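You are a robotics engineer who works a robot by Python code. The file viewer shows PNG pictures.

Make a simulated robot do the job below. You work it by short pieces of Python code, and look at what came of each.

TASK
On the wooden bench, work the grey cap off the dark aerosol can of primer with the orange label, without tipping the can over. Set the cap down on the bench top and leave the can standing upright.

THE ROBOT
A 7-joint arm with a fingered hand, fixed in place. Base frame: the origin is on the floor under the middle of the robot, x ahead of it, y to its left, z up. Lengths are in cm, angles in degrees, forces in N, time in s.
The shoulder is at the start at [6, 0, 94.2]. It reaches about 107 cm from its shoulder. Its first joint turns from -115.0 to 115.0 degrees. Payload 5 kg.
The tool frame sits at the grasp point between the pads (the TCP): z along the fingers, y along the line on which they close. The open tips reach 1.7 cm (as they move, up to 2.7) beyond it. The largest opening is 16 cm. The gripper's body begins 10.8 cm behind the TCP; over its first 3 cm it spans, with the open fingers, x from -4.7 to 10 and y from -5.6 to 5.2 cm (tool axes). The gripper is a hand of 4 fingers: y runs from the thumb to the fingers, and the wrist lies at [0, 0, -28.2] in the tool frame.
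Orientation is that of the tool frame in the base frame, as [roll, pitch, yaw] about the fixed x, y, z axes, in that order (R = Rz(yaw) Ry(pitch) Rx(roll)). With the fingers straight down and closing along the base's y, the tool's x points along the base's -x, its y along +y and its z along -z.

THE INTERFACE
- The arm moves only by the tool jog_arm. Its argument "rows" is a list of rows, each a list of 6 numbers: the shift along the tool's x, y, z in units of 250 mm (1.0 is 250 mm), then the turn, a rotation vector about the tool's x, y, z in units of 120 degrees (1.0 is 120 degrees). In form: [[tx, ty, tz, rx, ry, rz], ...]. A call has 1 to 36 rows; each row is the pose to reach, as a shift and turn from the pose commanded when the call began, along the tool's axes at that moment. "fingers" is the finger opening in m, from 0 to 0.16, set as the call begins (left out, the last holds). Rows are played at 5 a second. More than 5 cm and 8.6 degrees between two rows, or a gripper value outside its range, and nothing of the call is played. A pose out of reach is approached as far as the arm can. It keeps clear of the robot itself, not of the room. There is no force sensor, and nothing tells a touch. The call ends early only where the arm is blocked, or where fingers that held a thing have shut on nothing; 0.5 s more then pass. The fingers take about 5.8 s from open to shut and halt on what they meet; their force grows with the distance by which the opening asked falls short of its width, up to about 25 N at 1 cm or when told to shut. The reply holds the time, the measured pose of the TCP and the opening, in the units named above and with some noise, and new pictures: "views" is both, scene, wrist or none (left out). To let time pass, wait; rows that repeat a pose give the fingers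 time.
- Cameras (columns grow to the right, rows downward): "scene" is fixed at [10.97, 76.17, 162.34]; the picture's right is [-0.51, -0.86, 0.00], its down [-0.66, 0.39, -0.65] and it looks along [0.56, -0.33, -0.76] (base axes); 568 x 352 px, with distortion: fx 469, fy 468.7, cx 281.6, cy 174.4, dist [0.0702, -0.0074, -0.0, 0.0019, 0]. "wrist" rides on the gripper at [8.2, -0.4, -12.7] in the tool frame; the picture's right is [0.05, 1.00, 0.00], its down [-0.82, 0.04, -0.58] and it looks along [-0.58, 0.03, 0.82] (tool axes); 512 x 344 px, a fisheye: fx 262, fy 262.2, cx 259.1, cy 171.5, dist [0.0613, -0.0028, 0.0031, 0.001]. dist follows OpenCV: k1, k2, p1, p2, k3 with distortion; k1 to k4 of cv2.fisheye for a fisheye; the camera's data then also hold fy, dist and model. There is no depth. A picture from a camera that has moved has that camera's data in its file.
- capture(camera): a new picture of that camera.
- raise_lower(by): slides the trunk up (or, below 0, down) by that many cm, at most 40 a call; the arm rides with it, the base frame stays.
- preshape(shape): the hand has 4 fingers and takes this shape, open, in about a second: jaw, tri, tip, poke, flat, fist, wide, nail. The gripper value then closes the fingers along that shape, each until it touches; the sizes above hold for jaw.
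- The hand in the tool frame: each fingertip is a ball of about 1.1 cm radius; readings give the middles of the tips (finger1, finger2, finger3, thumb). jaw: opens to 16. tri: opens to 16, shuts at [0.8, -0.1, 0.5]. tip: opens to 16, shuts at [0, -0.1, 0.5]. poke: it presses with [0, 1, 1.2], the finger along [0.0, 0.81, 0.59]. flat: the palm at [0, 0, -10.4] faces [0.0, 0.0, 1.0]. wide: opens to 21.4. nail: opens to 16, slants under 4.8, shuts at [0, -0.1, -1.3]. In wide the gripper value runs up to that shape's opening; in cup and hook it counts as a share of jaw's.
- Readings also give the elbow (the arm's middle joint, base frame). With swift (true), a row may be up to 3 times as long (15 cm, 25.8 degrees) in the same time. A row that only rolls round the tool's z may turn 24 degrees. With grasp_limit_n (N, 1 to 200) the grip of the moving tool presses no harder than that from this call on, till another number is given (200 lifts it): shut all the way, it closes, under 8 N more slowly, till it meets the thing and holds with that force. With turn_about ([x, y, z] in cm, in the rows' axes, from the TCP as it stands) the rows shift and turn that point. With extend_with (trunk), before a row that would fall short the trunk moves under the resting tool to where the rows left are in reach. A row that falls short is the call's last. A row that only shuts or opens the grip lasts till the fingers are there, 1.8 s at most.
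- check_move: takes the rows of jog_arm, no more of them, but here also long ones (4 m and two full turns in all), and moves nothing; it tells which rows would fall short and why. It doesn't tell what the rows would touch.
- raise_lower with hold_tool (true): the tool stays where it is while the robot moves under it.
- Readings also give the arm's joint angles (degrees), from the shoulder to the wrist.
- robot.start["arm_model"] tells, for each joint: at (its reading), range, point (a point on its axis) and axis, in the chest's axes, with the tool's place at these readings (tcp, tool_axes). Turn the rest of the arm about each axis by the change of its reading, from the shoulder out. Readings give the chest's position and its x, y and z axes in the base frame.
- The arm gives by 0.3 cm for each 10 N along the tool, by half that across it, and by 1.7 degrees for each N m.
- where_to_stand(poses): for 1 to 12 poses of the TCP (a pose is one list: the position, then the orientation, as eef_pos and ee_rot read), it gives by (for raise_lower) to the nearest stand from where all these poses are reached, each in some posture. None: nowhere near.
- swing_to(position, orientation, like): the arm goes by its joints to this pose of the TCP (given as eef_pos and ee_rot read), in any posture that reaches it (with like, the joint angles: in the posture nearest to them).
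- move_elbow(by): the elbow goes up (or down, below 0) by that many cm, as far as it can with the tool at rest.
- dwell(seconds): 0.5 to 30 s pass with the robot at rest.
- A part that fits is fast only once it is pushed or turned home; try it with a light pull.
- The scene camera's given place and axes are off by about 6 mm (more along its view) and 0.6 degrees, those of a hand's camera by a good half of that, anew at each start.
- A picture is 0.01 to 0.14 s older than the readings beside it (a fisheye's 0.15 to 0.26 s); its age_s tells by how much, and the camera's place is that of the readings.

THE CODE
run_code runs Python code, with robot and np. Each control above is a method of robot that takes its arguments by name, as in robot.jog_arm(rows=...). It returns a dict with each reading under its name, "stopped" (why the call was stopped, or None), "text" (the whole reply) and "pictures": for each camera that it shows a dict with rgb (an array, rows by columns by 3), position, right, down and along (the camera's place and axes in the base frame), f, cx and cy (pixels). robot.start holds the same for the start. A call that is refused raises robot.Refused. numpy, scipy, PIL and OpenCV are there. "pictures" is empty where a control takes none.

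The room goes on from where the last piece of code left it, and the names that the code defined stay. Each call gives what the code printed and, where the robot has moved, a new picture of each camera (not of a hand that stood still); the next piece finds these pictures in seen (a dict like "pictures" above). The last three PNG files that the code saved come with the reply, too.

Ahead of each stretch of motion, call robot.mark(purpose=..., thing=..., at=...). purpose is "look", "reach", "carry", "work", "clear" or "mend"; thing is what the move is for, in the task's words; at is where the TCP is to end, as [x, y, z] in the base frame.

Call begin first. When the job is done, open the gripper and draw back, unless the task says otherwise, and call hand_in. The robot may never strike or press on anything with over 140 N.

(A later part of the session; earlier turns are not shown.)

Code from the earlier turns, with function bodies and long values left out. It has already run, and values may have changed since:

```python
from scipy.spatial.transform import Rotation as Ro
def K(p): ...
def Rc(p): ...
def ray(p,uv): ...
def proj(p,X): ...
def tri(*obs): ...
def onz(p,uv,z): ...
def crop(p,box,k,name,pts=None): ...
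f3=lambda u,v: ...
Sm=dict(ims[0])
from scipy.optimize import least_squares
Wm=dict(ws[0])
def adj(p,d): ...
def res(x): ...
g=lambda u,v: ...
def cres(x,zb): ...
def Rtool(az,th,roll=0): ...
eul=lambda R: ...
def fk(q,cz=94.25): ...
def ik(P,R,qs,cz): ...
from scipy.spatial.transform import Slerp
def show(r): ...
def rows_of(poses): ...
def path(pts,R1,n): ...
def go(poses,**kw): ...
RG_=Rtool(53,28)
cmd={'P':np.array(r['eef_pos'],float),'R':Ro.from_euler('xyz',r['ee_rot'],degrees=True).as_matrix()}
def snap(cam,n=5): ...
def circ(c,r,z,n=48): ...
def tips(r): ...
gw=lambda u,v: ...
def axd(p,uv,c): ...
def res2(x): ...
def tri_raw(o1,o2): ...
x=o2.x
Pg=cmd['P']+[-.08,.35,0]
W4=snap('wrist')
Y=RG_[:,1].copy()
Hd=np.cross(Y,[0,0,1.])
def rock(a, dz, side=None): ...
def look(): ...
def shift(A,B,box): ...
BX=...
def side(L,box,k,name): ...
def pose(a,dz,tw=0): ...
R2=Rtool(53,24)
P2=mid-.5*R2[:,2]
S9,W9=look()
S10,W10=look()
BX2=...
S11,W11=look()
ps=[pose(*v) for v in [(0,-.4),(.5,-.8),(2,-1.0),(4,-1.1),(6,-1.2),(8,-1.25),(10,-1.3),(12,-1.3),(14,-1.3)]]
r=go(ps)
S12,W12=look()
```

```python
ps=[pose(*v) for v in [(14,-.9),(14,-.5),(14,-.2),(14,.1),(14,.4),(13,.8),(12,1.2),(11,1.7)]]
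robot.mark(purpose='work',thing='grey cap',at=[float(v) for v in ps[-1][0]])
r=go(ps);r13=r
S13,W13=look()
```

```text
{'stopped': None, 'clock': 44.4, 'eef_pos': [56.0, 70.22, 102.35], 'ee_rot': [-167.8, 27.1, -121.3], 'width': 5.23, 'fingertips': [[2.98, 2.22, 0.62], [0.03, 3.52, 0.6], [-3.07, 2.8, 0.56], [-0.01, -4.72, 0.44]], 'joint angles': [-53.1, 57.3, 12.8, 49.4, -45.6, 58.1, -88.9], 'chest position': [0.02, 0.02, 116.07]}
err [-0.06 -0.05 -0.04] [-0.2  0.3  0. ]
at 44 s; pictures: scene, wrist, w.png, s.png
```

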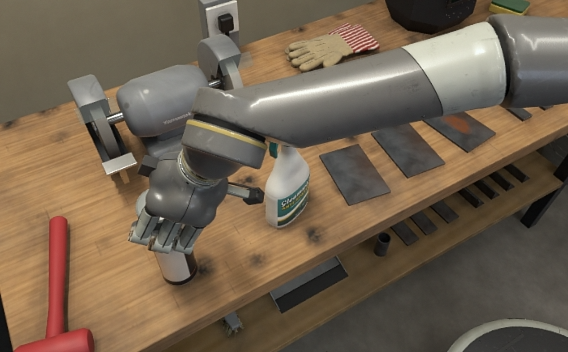

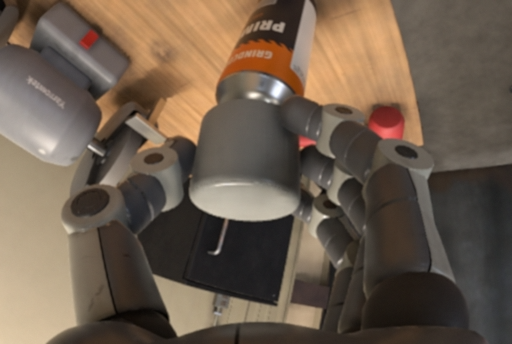

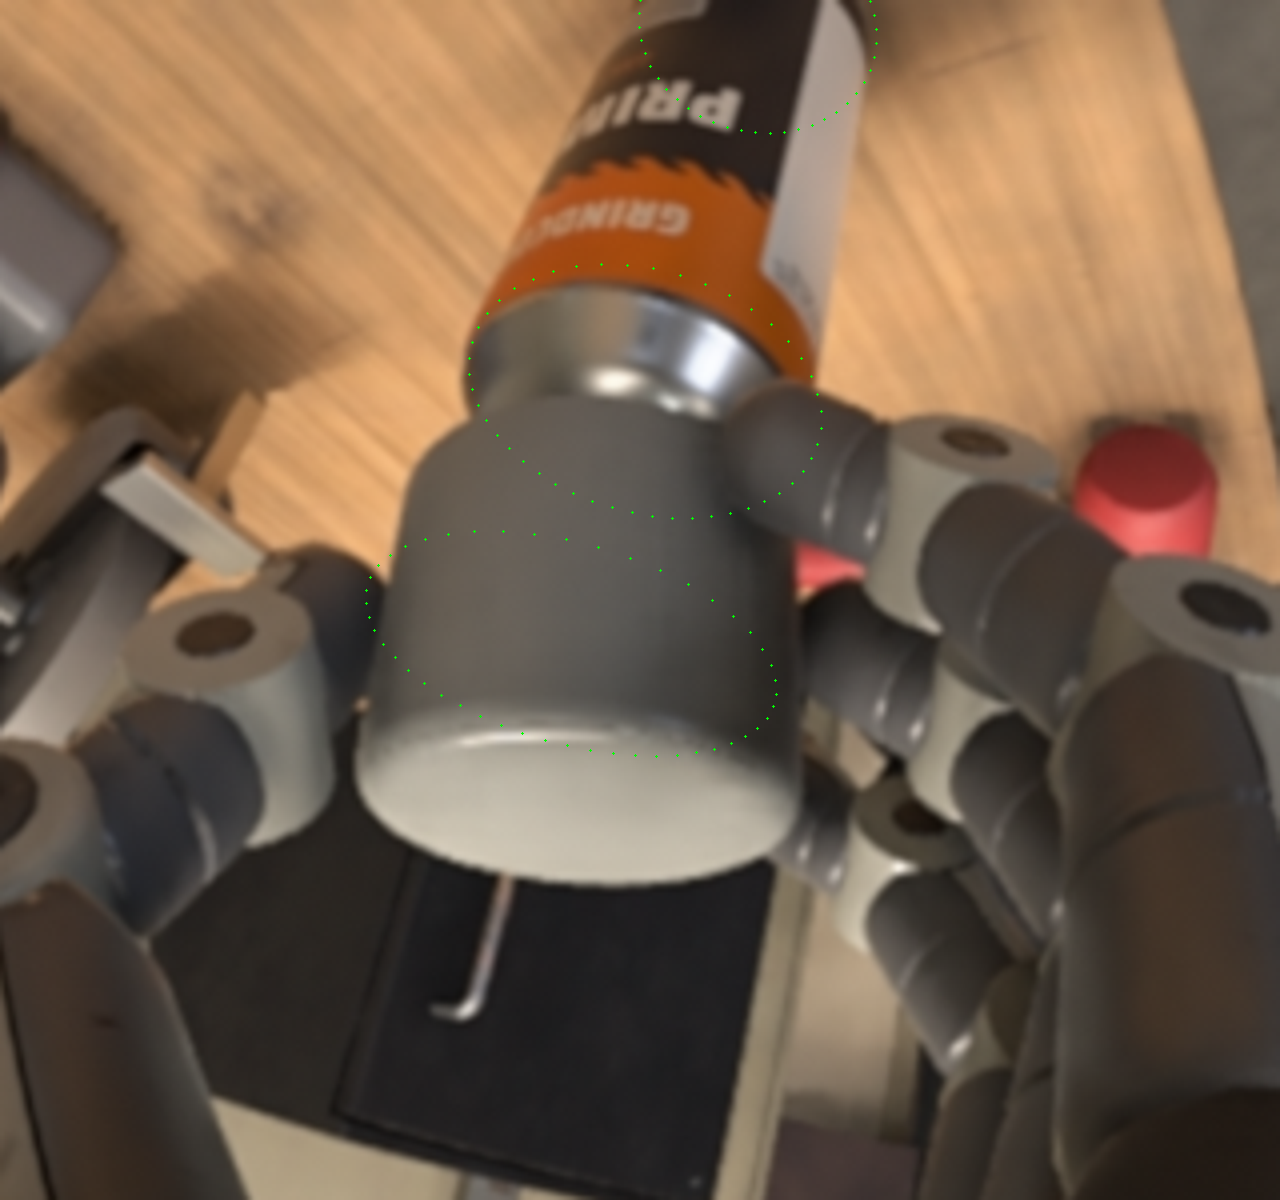

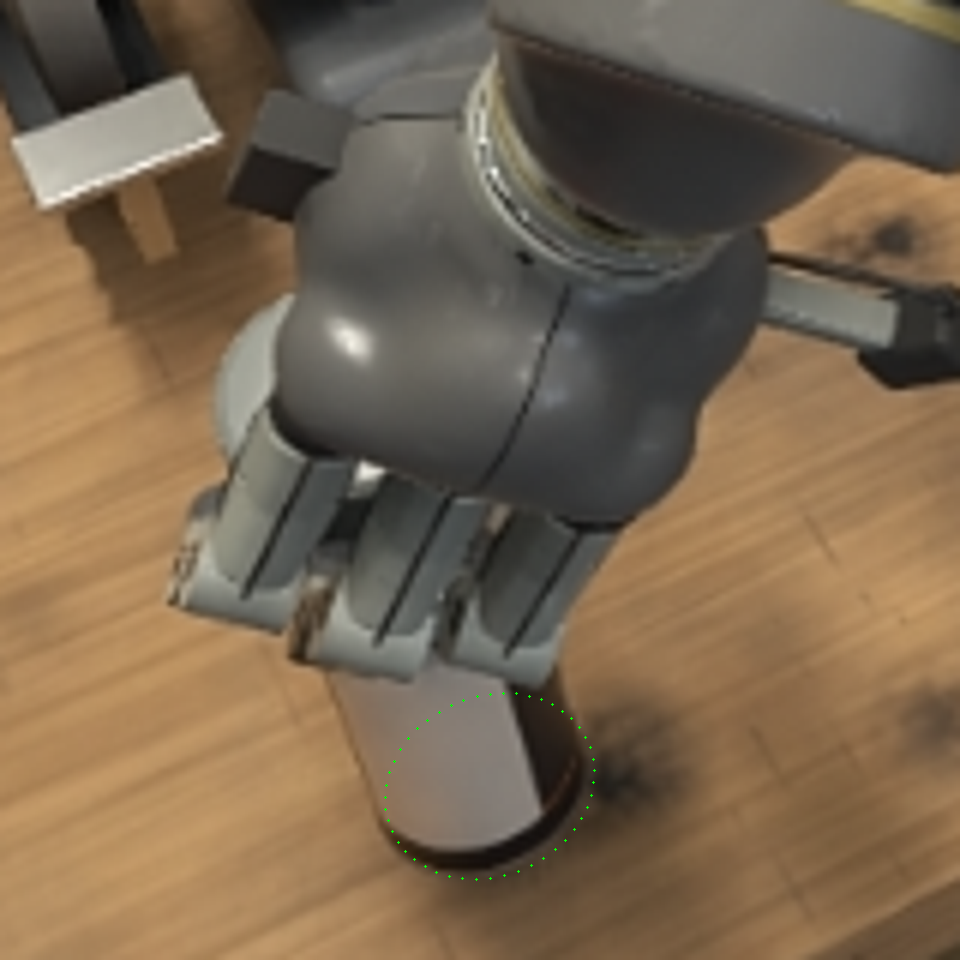

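```python
Sa=adj(Sm,x[:6]);Wa=adj(Wm,x[6:12]);zb=x[12]
for nm,a,b in [('nozzle',(797,405),(1070,640)),('trig',(822,470),(1008,563)),('headback',(885,320),(905,695))]:
    print(nm,tri((Sa,f3(*a)),(Wa,f3(*b))))
for q in [(800,660),(835,685),(880,665),(922,622),(430,1050),(700,890),(1000,730),(478,515),(645,440),(378,548),(742,402)]: print(q,onz(Sa,f3(*q),zb).round(1))
# cap pose in hand
Wc=adj(W13,x[6:12]);Rm=Ro.from_euler('xyz',r13['ee_rot'],degrees=True).as_matrix();Pm=np.array(r13['eef_pos'])
g4=lambda u,v:(100+(u+.5)/4-.5,(v+.5)/4-.5)
rimp=[(408,478),(435,445),(475,418),(540,398),(600,396),(660,405),(715,422)];topp=[(362,800),(400,842),(480,873),(600,885),(700,876),(770,850)];sidep=[(358,740),(378,630),(398,520),(803,760),(799,660),(796,570)]
def cr(v):
    c=Pm+Rm@v[:3];ax=Rm@RG_.T@np.array([0,0,1.])+Rm@RG_.T@(v[3]*Hd+v[4]*Y);ax/=np.linalg.norm(ax);o=Wc['position'];r=[]
    for P,h,rad in [(rimp,0,3.19),(topp,5.2,3.09)]:
        for q in P:
            d=ray(Wc,g4(*q));cc=c+h*ax;X=o+d*((cc-o)@ax)/(d@ax);r.append(np.linalg.norm(X-cc)-rad)
    for q in sidep:
        n=np.cross(ray(Wc,g4(*q)),ax);r.append(abs((c-o)@n)/np.linalg.norm(n)-3.19)
    return r
oc=least_squares(cr,[1.2,-.4,2.6,0,0]);print(oc.x.round(3),np.round(oc.fun,2))
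ct=oc.x[:3];at=RG_.T@(np.array([0,0,1.])+oc.x[3]*Hd+oc.x[4]*Y);at/=np.linalg.norm(at)
print('tips above rim',(np.array(r13['fingertips'])-ct)@at)
```

```text
nozzle (array([ 56.75,  51.34, 109.35]), [0.01, 0.01])
trig (array([ 57.04,  49.72, 103.13]), [0.04, 0.04])
headback (array([ 60.29,  43.82, 109.43]), [0.24, 0.24])
(800, 660) [58.5 50.7 83.1]
(835, 685) [55.6 49.7 83.1]
(880, 665) [55.5 46.2 83.1]
(922, 622) [57.  41.9 83.1]
(430, 1050) [46.3 80.9 83.1]
(700, 890) [47.1 64.  83.1]
(1000, 730) [47.2 42.2 83.1]
(478, 515) [81.6 64.7 83.1]
(645, 440) [82.3 51.  83.1]
(378, 548) [82.2 71.9 83.1]
(742, 402) [82.2 42.6 83.1]
[ 0.802 -0.471  2.44  -0.012  0.007] [-0.   -0.05 -0.03 -0.01 -0.03 -0.03  0.04  0.02 -0.03  0.05 -0.02 -0.02
 -0.05  0.08  0.04  0.02  0.02  0.04  0.09]
tips above rim [0.63803341 2.0182423  3.47042752 2.11922908]
at 44 s; pictures: none, as the robot has not moved
```

```python
def seg(a,b,r,n=5): return [[*(np.array(a)*(1-t)+np.array(b)*t),r] for t in np.linspace(0,1,n)]
HM=[]
for fx in [-3,0,3]: HM+=seg([fx,4,-10.5],[fx,7.3,-4],1.5)+seg([fx,7.3,-4],[fx,5.1,.6],1.4)
HM+=seg([0,-4,-10.5],[0,-7.6,-4],1.7)+seg([0,-7.6,-4],[0,-5.3,.4],1.5)+seg([0,0,-13],[0,0,-15],6.5,2)+seg([0,0,-18],[0,0,-22],4.5,2)+seg([0,0,-26],[0,0,-29],6.5,2)+seg([5,0,-14],[9,-.4,-13.5],2.6,3)+[[-6,0,-14,2.5]]
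HM=np.array(HM)
def obst(p):
    def cyl(c,r,zt): d=np.linalg.norm(p[:,:2]-c,axis=1)-r;h=p[:,2]-zt;return np.where((d>0)&(h>0),np.hypot(d,h),np.maximum(d,h))
    def box(lo,hi): return np.linalg.norm(np.maximum(np.maximum(np.array(lo)-p,p-np.array(hi)),0),axis=1)
    return np.c_[cyl([57.1,70.15],3.25,102.3),np.minimum.reduce([cyl([58,47.8],3,100),cyl([59,43.5],3,100),cyl([57.2,50.2],1.6,110.5),cyl([58,47],1.8,110.5),cyl([59,44],1.8,110.5)]),box([76,36,80],[100,78,108])]
def clear(P,R):
    p=P+HM[:,:3]@R.T;w=P-28.2*R[:,2];sh=np.array([6,0,130]);fa=np.array([w+(sh-w)*t for t in np.linspace(0,.5,8)])
    return np.minimum((obst(p)-HM[:,3:]).min(0),(obst(fa)-5.5).min(0))
out=[]
for px in np.arange(52,72,1.):
  for py in np.arange(52,82,1.):
    for az in range(0,100,10):
        R=Rtool(az,25);P=np.array([px,py,zb+.2])-R@ct
        w=P-28.2*R[:,2]
        if np.linalg.norm(w-[6,0,116])>76: continue
        c=np.min([clear(P+[0,0,h],R) for h in [0,3,6,10,14,18]],0);out.append((c.min(),px,py,az,*c))
out.sort(reverse=True)
for o_ in out[:14]: print(np.round(o_,1))
```

```text
[ 3.4 52.  63.  60.   3.9  3.4 17.1]
[ 3.2 52.  63.  50.   3.2  3.5 18.1]
[ 3.1 52.  64.  60.   3.1  3.9 17.1]
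[ 3.  52.  64.  50.   3.   4.5 18.1]
[ 2.8 52.  62.  60.   4.5  2.8 17.1]
[ 2.7 53.  63.  60.   3.2  2.7 16.1]
[ 2.5 52.  62.  50.   3.4  2.5 18.1]
[ 2.5 53.  64.  60.   2.5  3.  16.1]
[ 2.4 53.  62.  50.   2.5  2.4 17.1]
[ 2.4 52.  65.  60.   2.4  4.3 17.1]
[ 2.3 52.  65.  50.   2.3  5.4 18.1]
[ 2.3 52.  56.   0.   3.   2.3 19.9]
[ 2.3 52.  58.  10.   2.3  2.3 20.9]
[ 2.2 52.  65.  70.   2.2  2.4 16.3]
at 44 s; pictures: none, as the robot has not moved
```

```python
Rp=Rtool(57,25);c0=cmd['P']+cmd['R']@ct;print(c0)
T=np.array([52.5,62.7]);A=np.array([57.1,70.15])
cs=[np.r_[c0[:2]*.7+A*.3,100.5],np.r_[c0[:2]*.3+A*.7,101.7],np.r_[A,103],np.r_[A,104.2]]
cs+=[np.r_[A+(T-A)*t,z] for t,z in [(.08,105.1),(.25,105.5),(.5,105.5),(.75,104.9),(.95,103.6),(1.05,101.5),(1.08,98.8),(1.08,96),(1.07,93.2),(1.05,90.5),(1.02,88.2),(1,86.4),(1,85.1),(1,84.2),(1,83.7),(1,83.35)]]
sl=Slerp([0,1],Ro.from_matrix([cmd['R'],Rp]));ps=[]
for i,c in enumerate(cs):
    R=sl(min((i+1)/9,1)).as_matrix();ps.append((c-R@ct,R))
ck=robot.check_move(rows=rows_of(ps));print(ck['text'])
if 'every row is in reach' in ck['text']:
    robot.mark(purpose='carry',thing='grey cap',at=[float(v) for v in ps[-1][0]])
    r=go(ps);r14=r
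    S14=snap('scene');W14=snap('wrist')
    crop(W14,(100,0,420,300),4,'w.png');crop(S14,(130,170,310,330),6,'s.png',proj(adj(S14,x[:6]),circ(T,3.2,zb)))
```

```text
[57.08132998 70.05458873 99.99425648]
every row is in reach
fingertips at the last pose, as now bent (base frame): [[48.7, 61.7, 84.1], [49.1, 64.7, 85.4], [51.2, 66.6, 86.7], [55.9, 60.1, 85.6]]
{'stopped': None, 'clock': 48.7, 'eef_pos': [51.81, 62.56, 85.97], 'ee_rot': [179.7, 24.6, -123.4], 'width': 5.23, 'fingertips': [[2.98, 2.22, 0.62], [0.03, 3.52, 0.6], [-3.07, 2.8, 0.56], [-0.01, -4.72, 0.44]], 'joint angles': [-42.0, 56.6, 17.9, 77.1, -35.1, 29.1, -82.4], 'chest position': [0.04, 0.02, 116.07]}
err [-0.13 -0.14  0.07] [-0.2  0.4 -0.3]
at 49 s; pictures: scene, wrist, w.png, s.png
```

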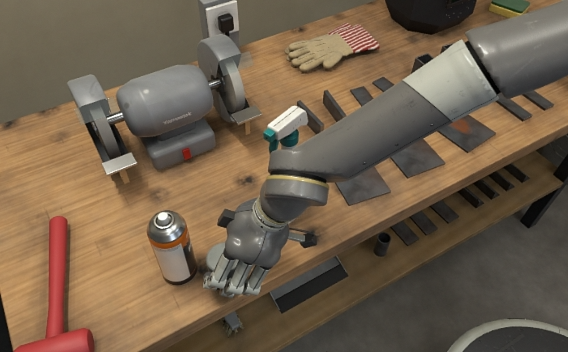

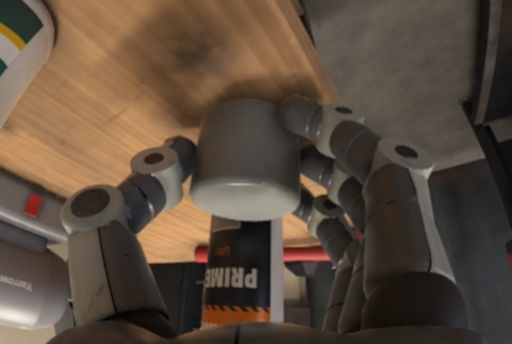

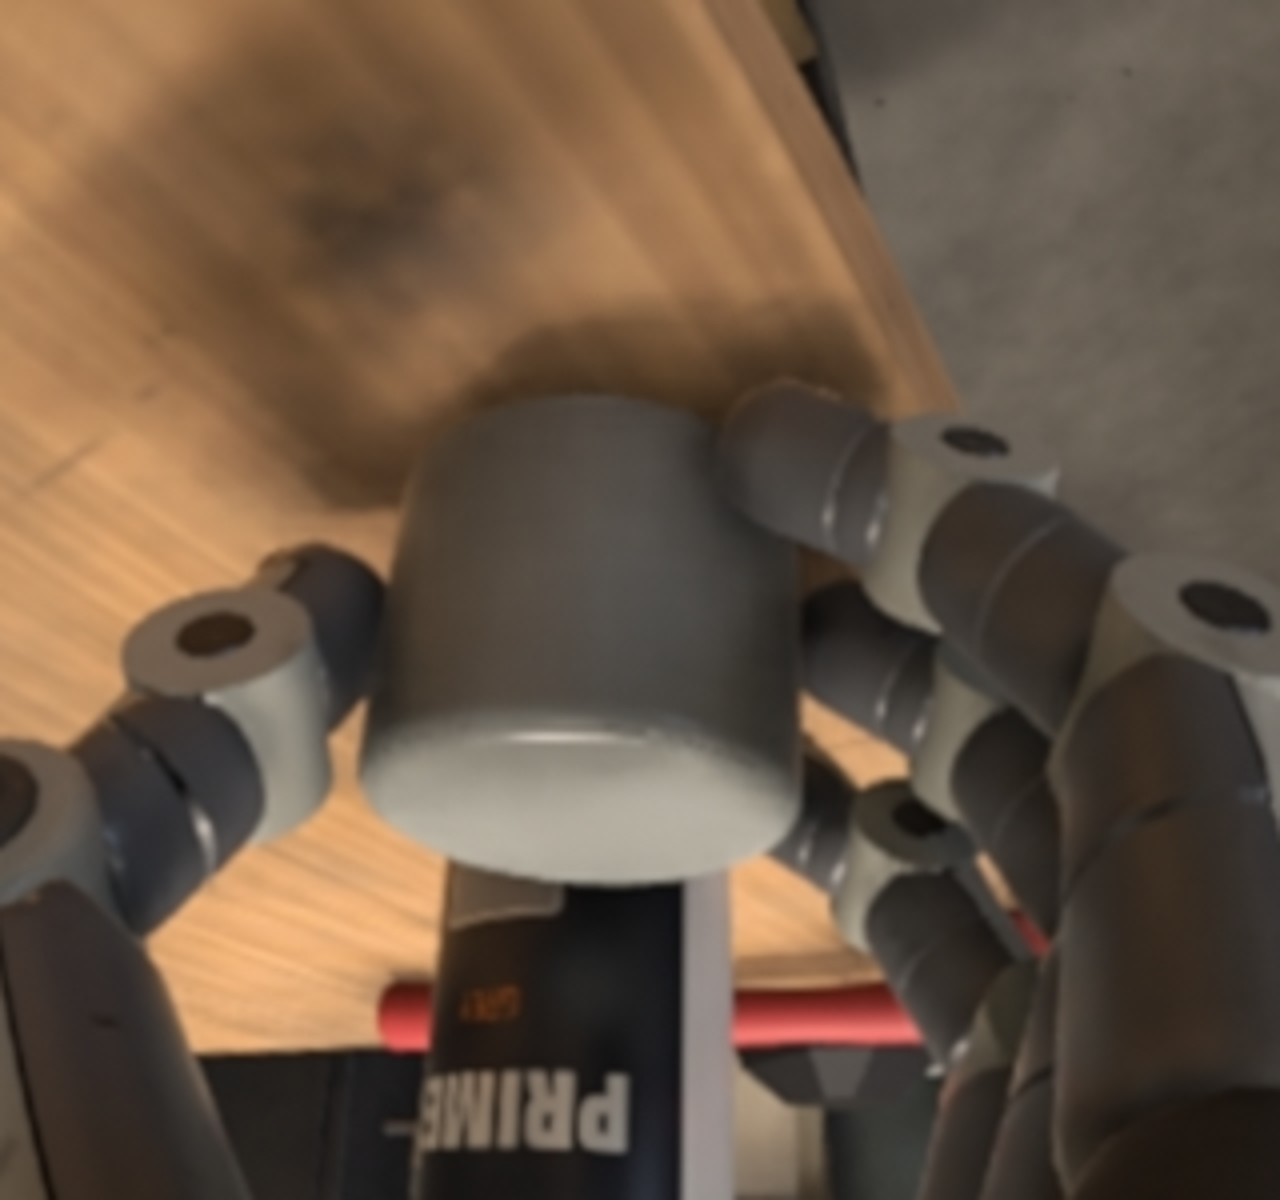

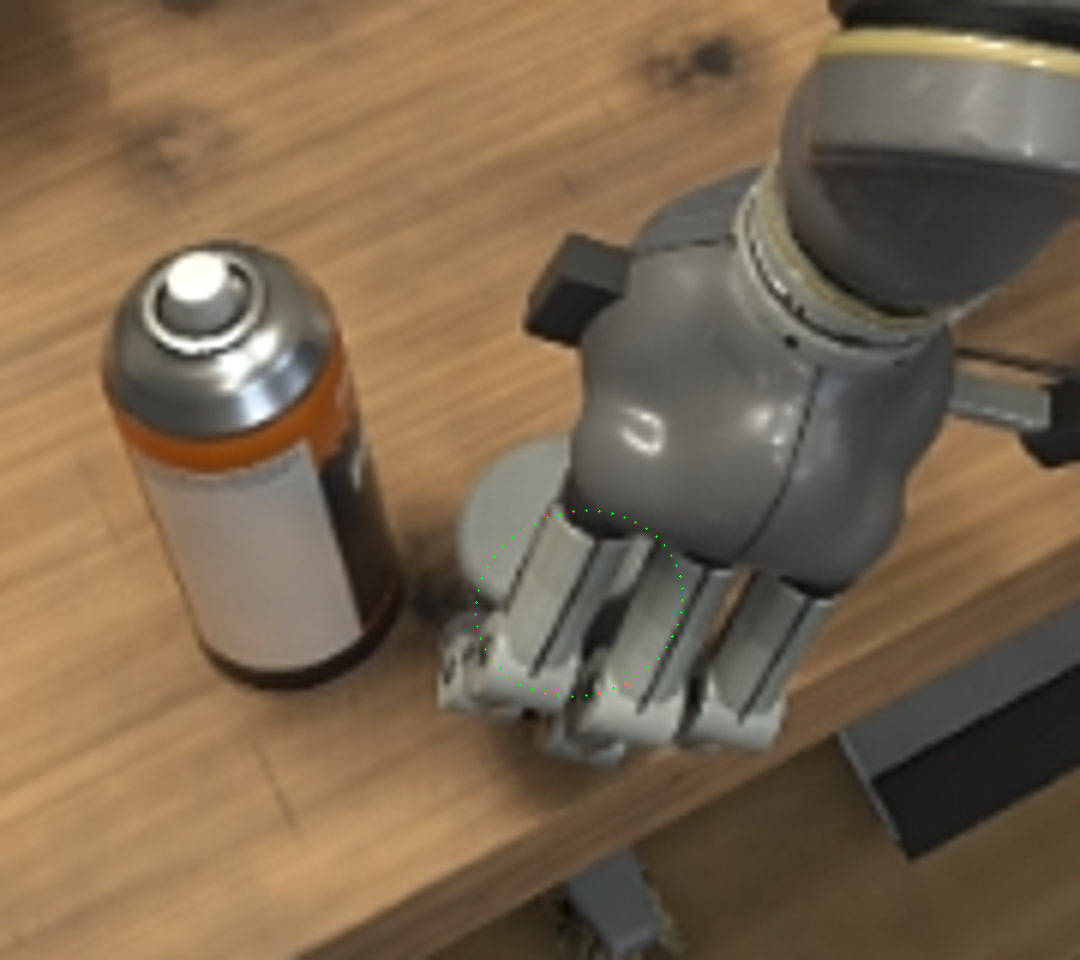

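```python
kn,e=tri((Sa,f3(770,780)),(adj(W14,x[6:12]),g4(385,222)),(Wa,f3(1048,330)));print(kn,e)
P0=cmd['P'].copy();low=P0+[0,0,-.2]
end=P0+[-4.5,-4.5,22]
robot.mark(purpose='clear',thing='grey cap',at=[float(v) for v in end])
if kn[2]>82.3:
    r=go([(low,Rp)]*7,fingers=.08)
    if r['width']>7.5:
        ps=path([P0+[-1.3,-1.8,8],end],Rp,10)
        print(np.min([clear(*p) for p in ps],0))
        r=go(ps)
S15=snap('scene');W15=snap('wrist')
crop(S15,(0,0,568,352),3,'s.png');crop(W15,(100,0,420,300),3,'w.png')
```

```text
[51.6  56.69 82.69] [0.11, 0.2, 0.23]
{'stopped': None, 'clock': 50.4, 'eef_pos': [51.96, 62.58, 85.72], 'ee_rot': [179.7, 24.6, -123.4], 'width': 8.07, 'fingertips': [[3.08, 5.15, 0.54], [0.02, 5.02, 0.6], [-3.03, 4.98, 0.68], [0.04, -5.31, 0.48]], 'joint angles': [-41.9, 56.8, 17.9, 76.9, -35.2, 29.0, -82.5], 'chest position': [0.04, 0.01, 116.07]}
err [ 0.02 -0.12  0.02] [-0.2  0.4 -0.3]
[ 3.74799508  1.2052301  17.10454714]
{'stopped': None, 'clock': 52.8, 'eef_pos': [47.48, 58.01, 107.88], 'ee_rot': [179.9, 24.9, -123.3], 'width': 8.0, 'fingertips': [[3.03, 5.19, 0.53], [0.02, 5.02, 0.6], [-3.03, 4.98, 0.68], [0.04, -5.31, 0.48]], 'joint angles': [-35.1, 31.9, 26.3, 87.4, -32.2, 46.1, -90.9], 'chest position': [0.04, 0.01, 116.06]}
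err [ 0.04 -0.19 -0.02] [-0.   0.1 -0.3]
at 53 s; pictures: scene, wrist, s.png, w.png
```

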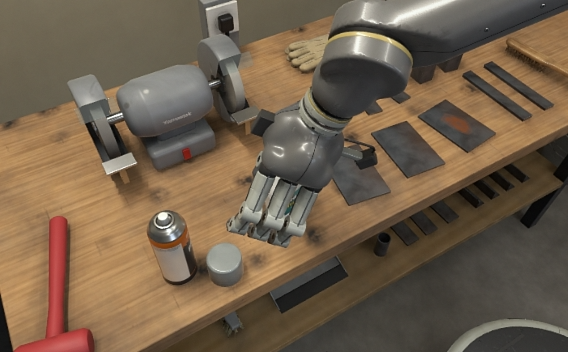

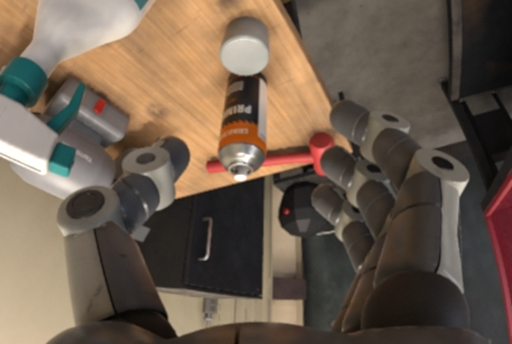

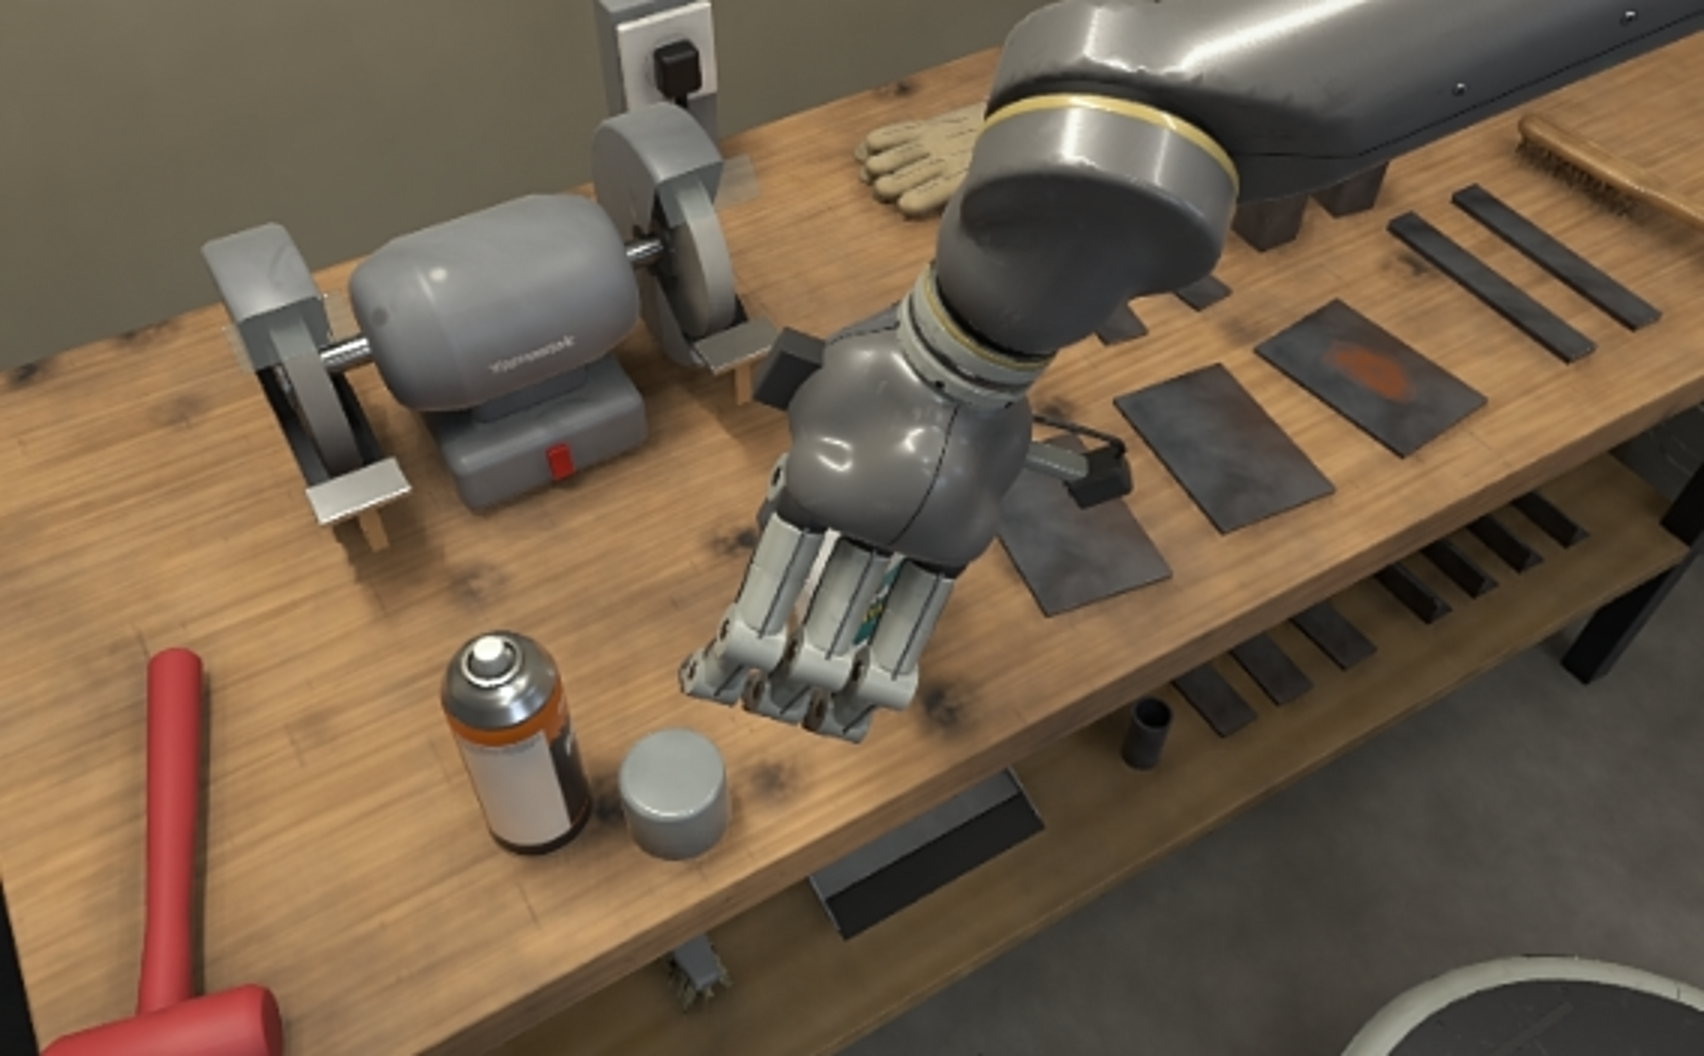

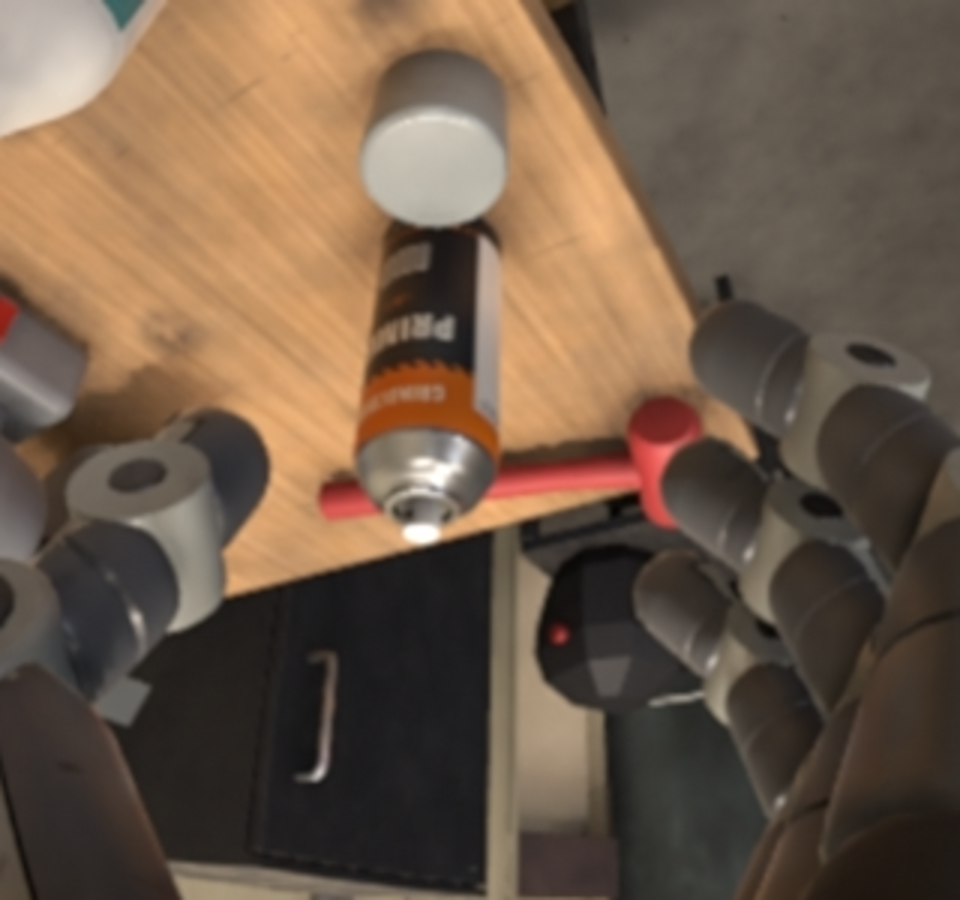

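```python
pp=proj(adj(W15,x[6:12]),[[56.75,51.34,109.35],[57.04,49.72,103.13],[58.5,50.7,83.1],[55.6,49.7,83.1]]);print(pp)
crop(W15,(0,0,260,260),4,'w.png',[p+d for p in pp for d in [(0,0),(.5,0),(-.5,0),(0,.5),(0,-.5)]])
print(clear(cmd['P'],cmd['R']))
```

```text
[[ 73.16805498 169.55753967]
 [ 85.55761471  86.81297344]
 [156.96503081  -7.82310995]
 [168.06036937 -26.70330309]]
[11.08385882  1.80629787 21.67530817]
at 53 s; pictures: w.png
```

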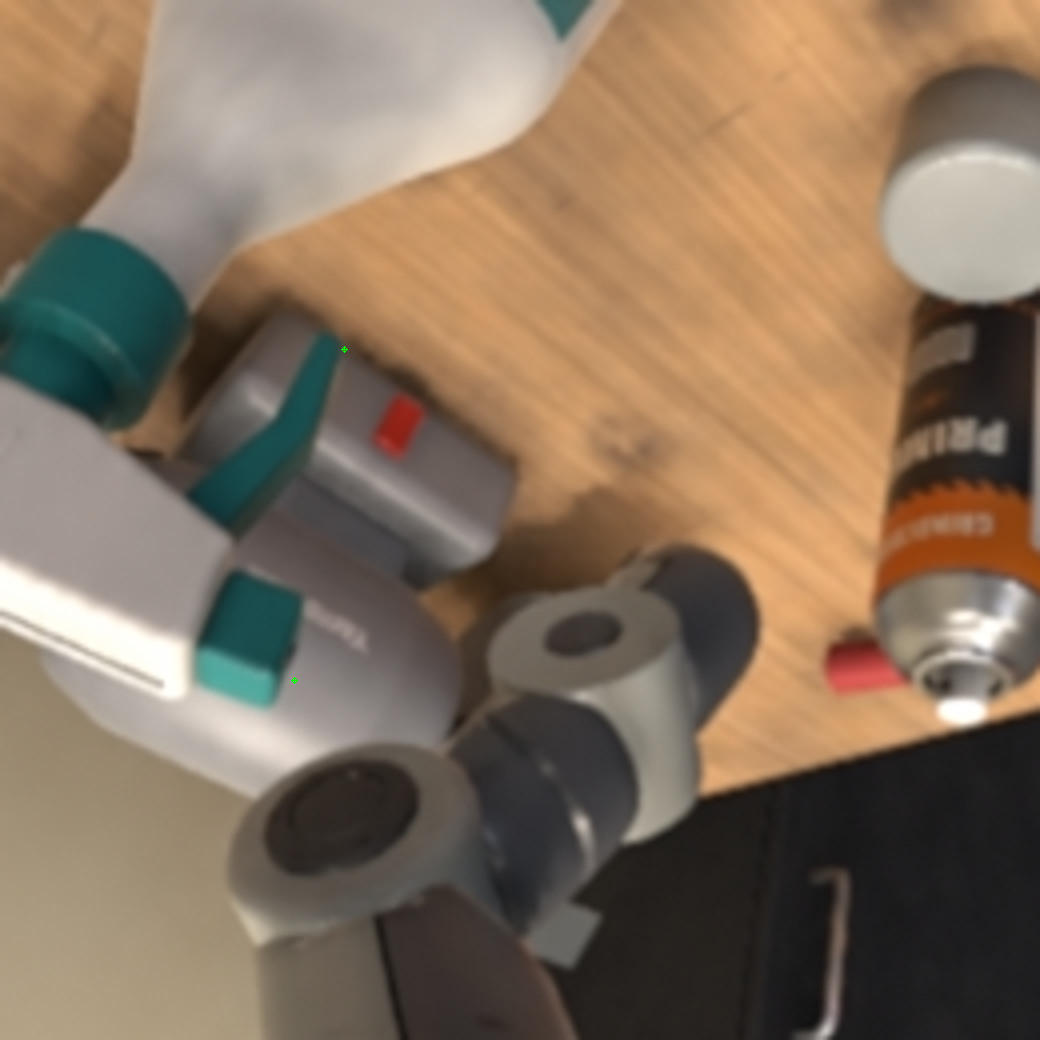

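Request:
hand_in()

```text
Handed in.
```

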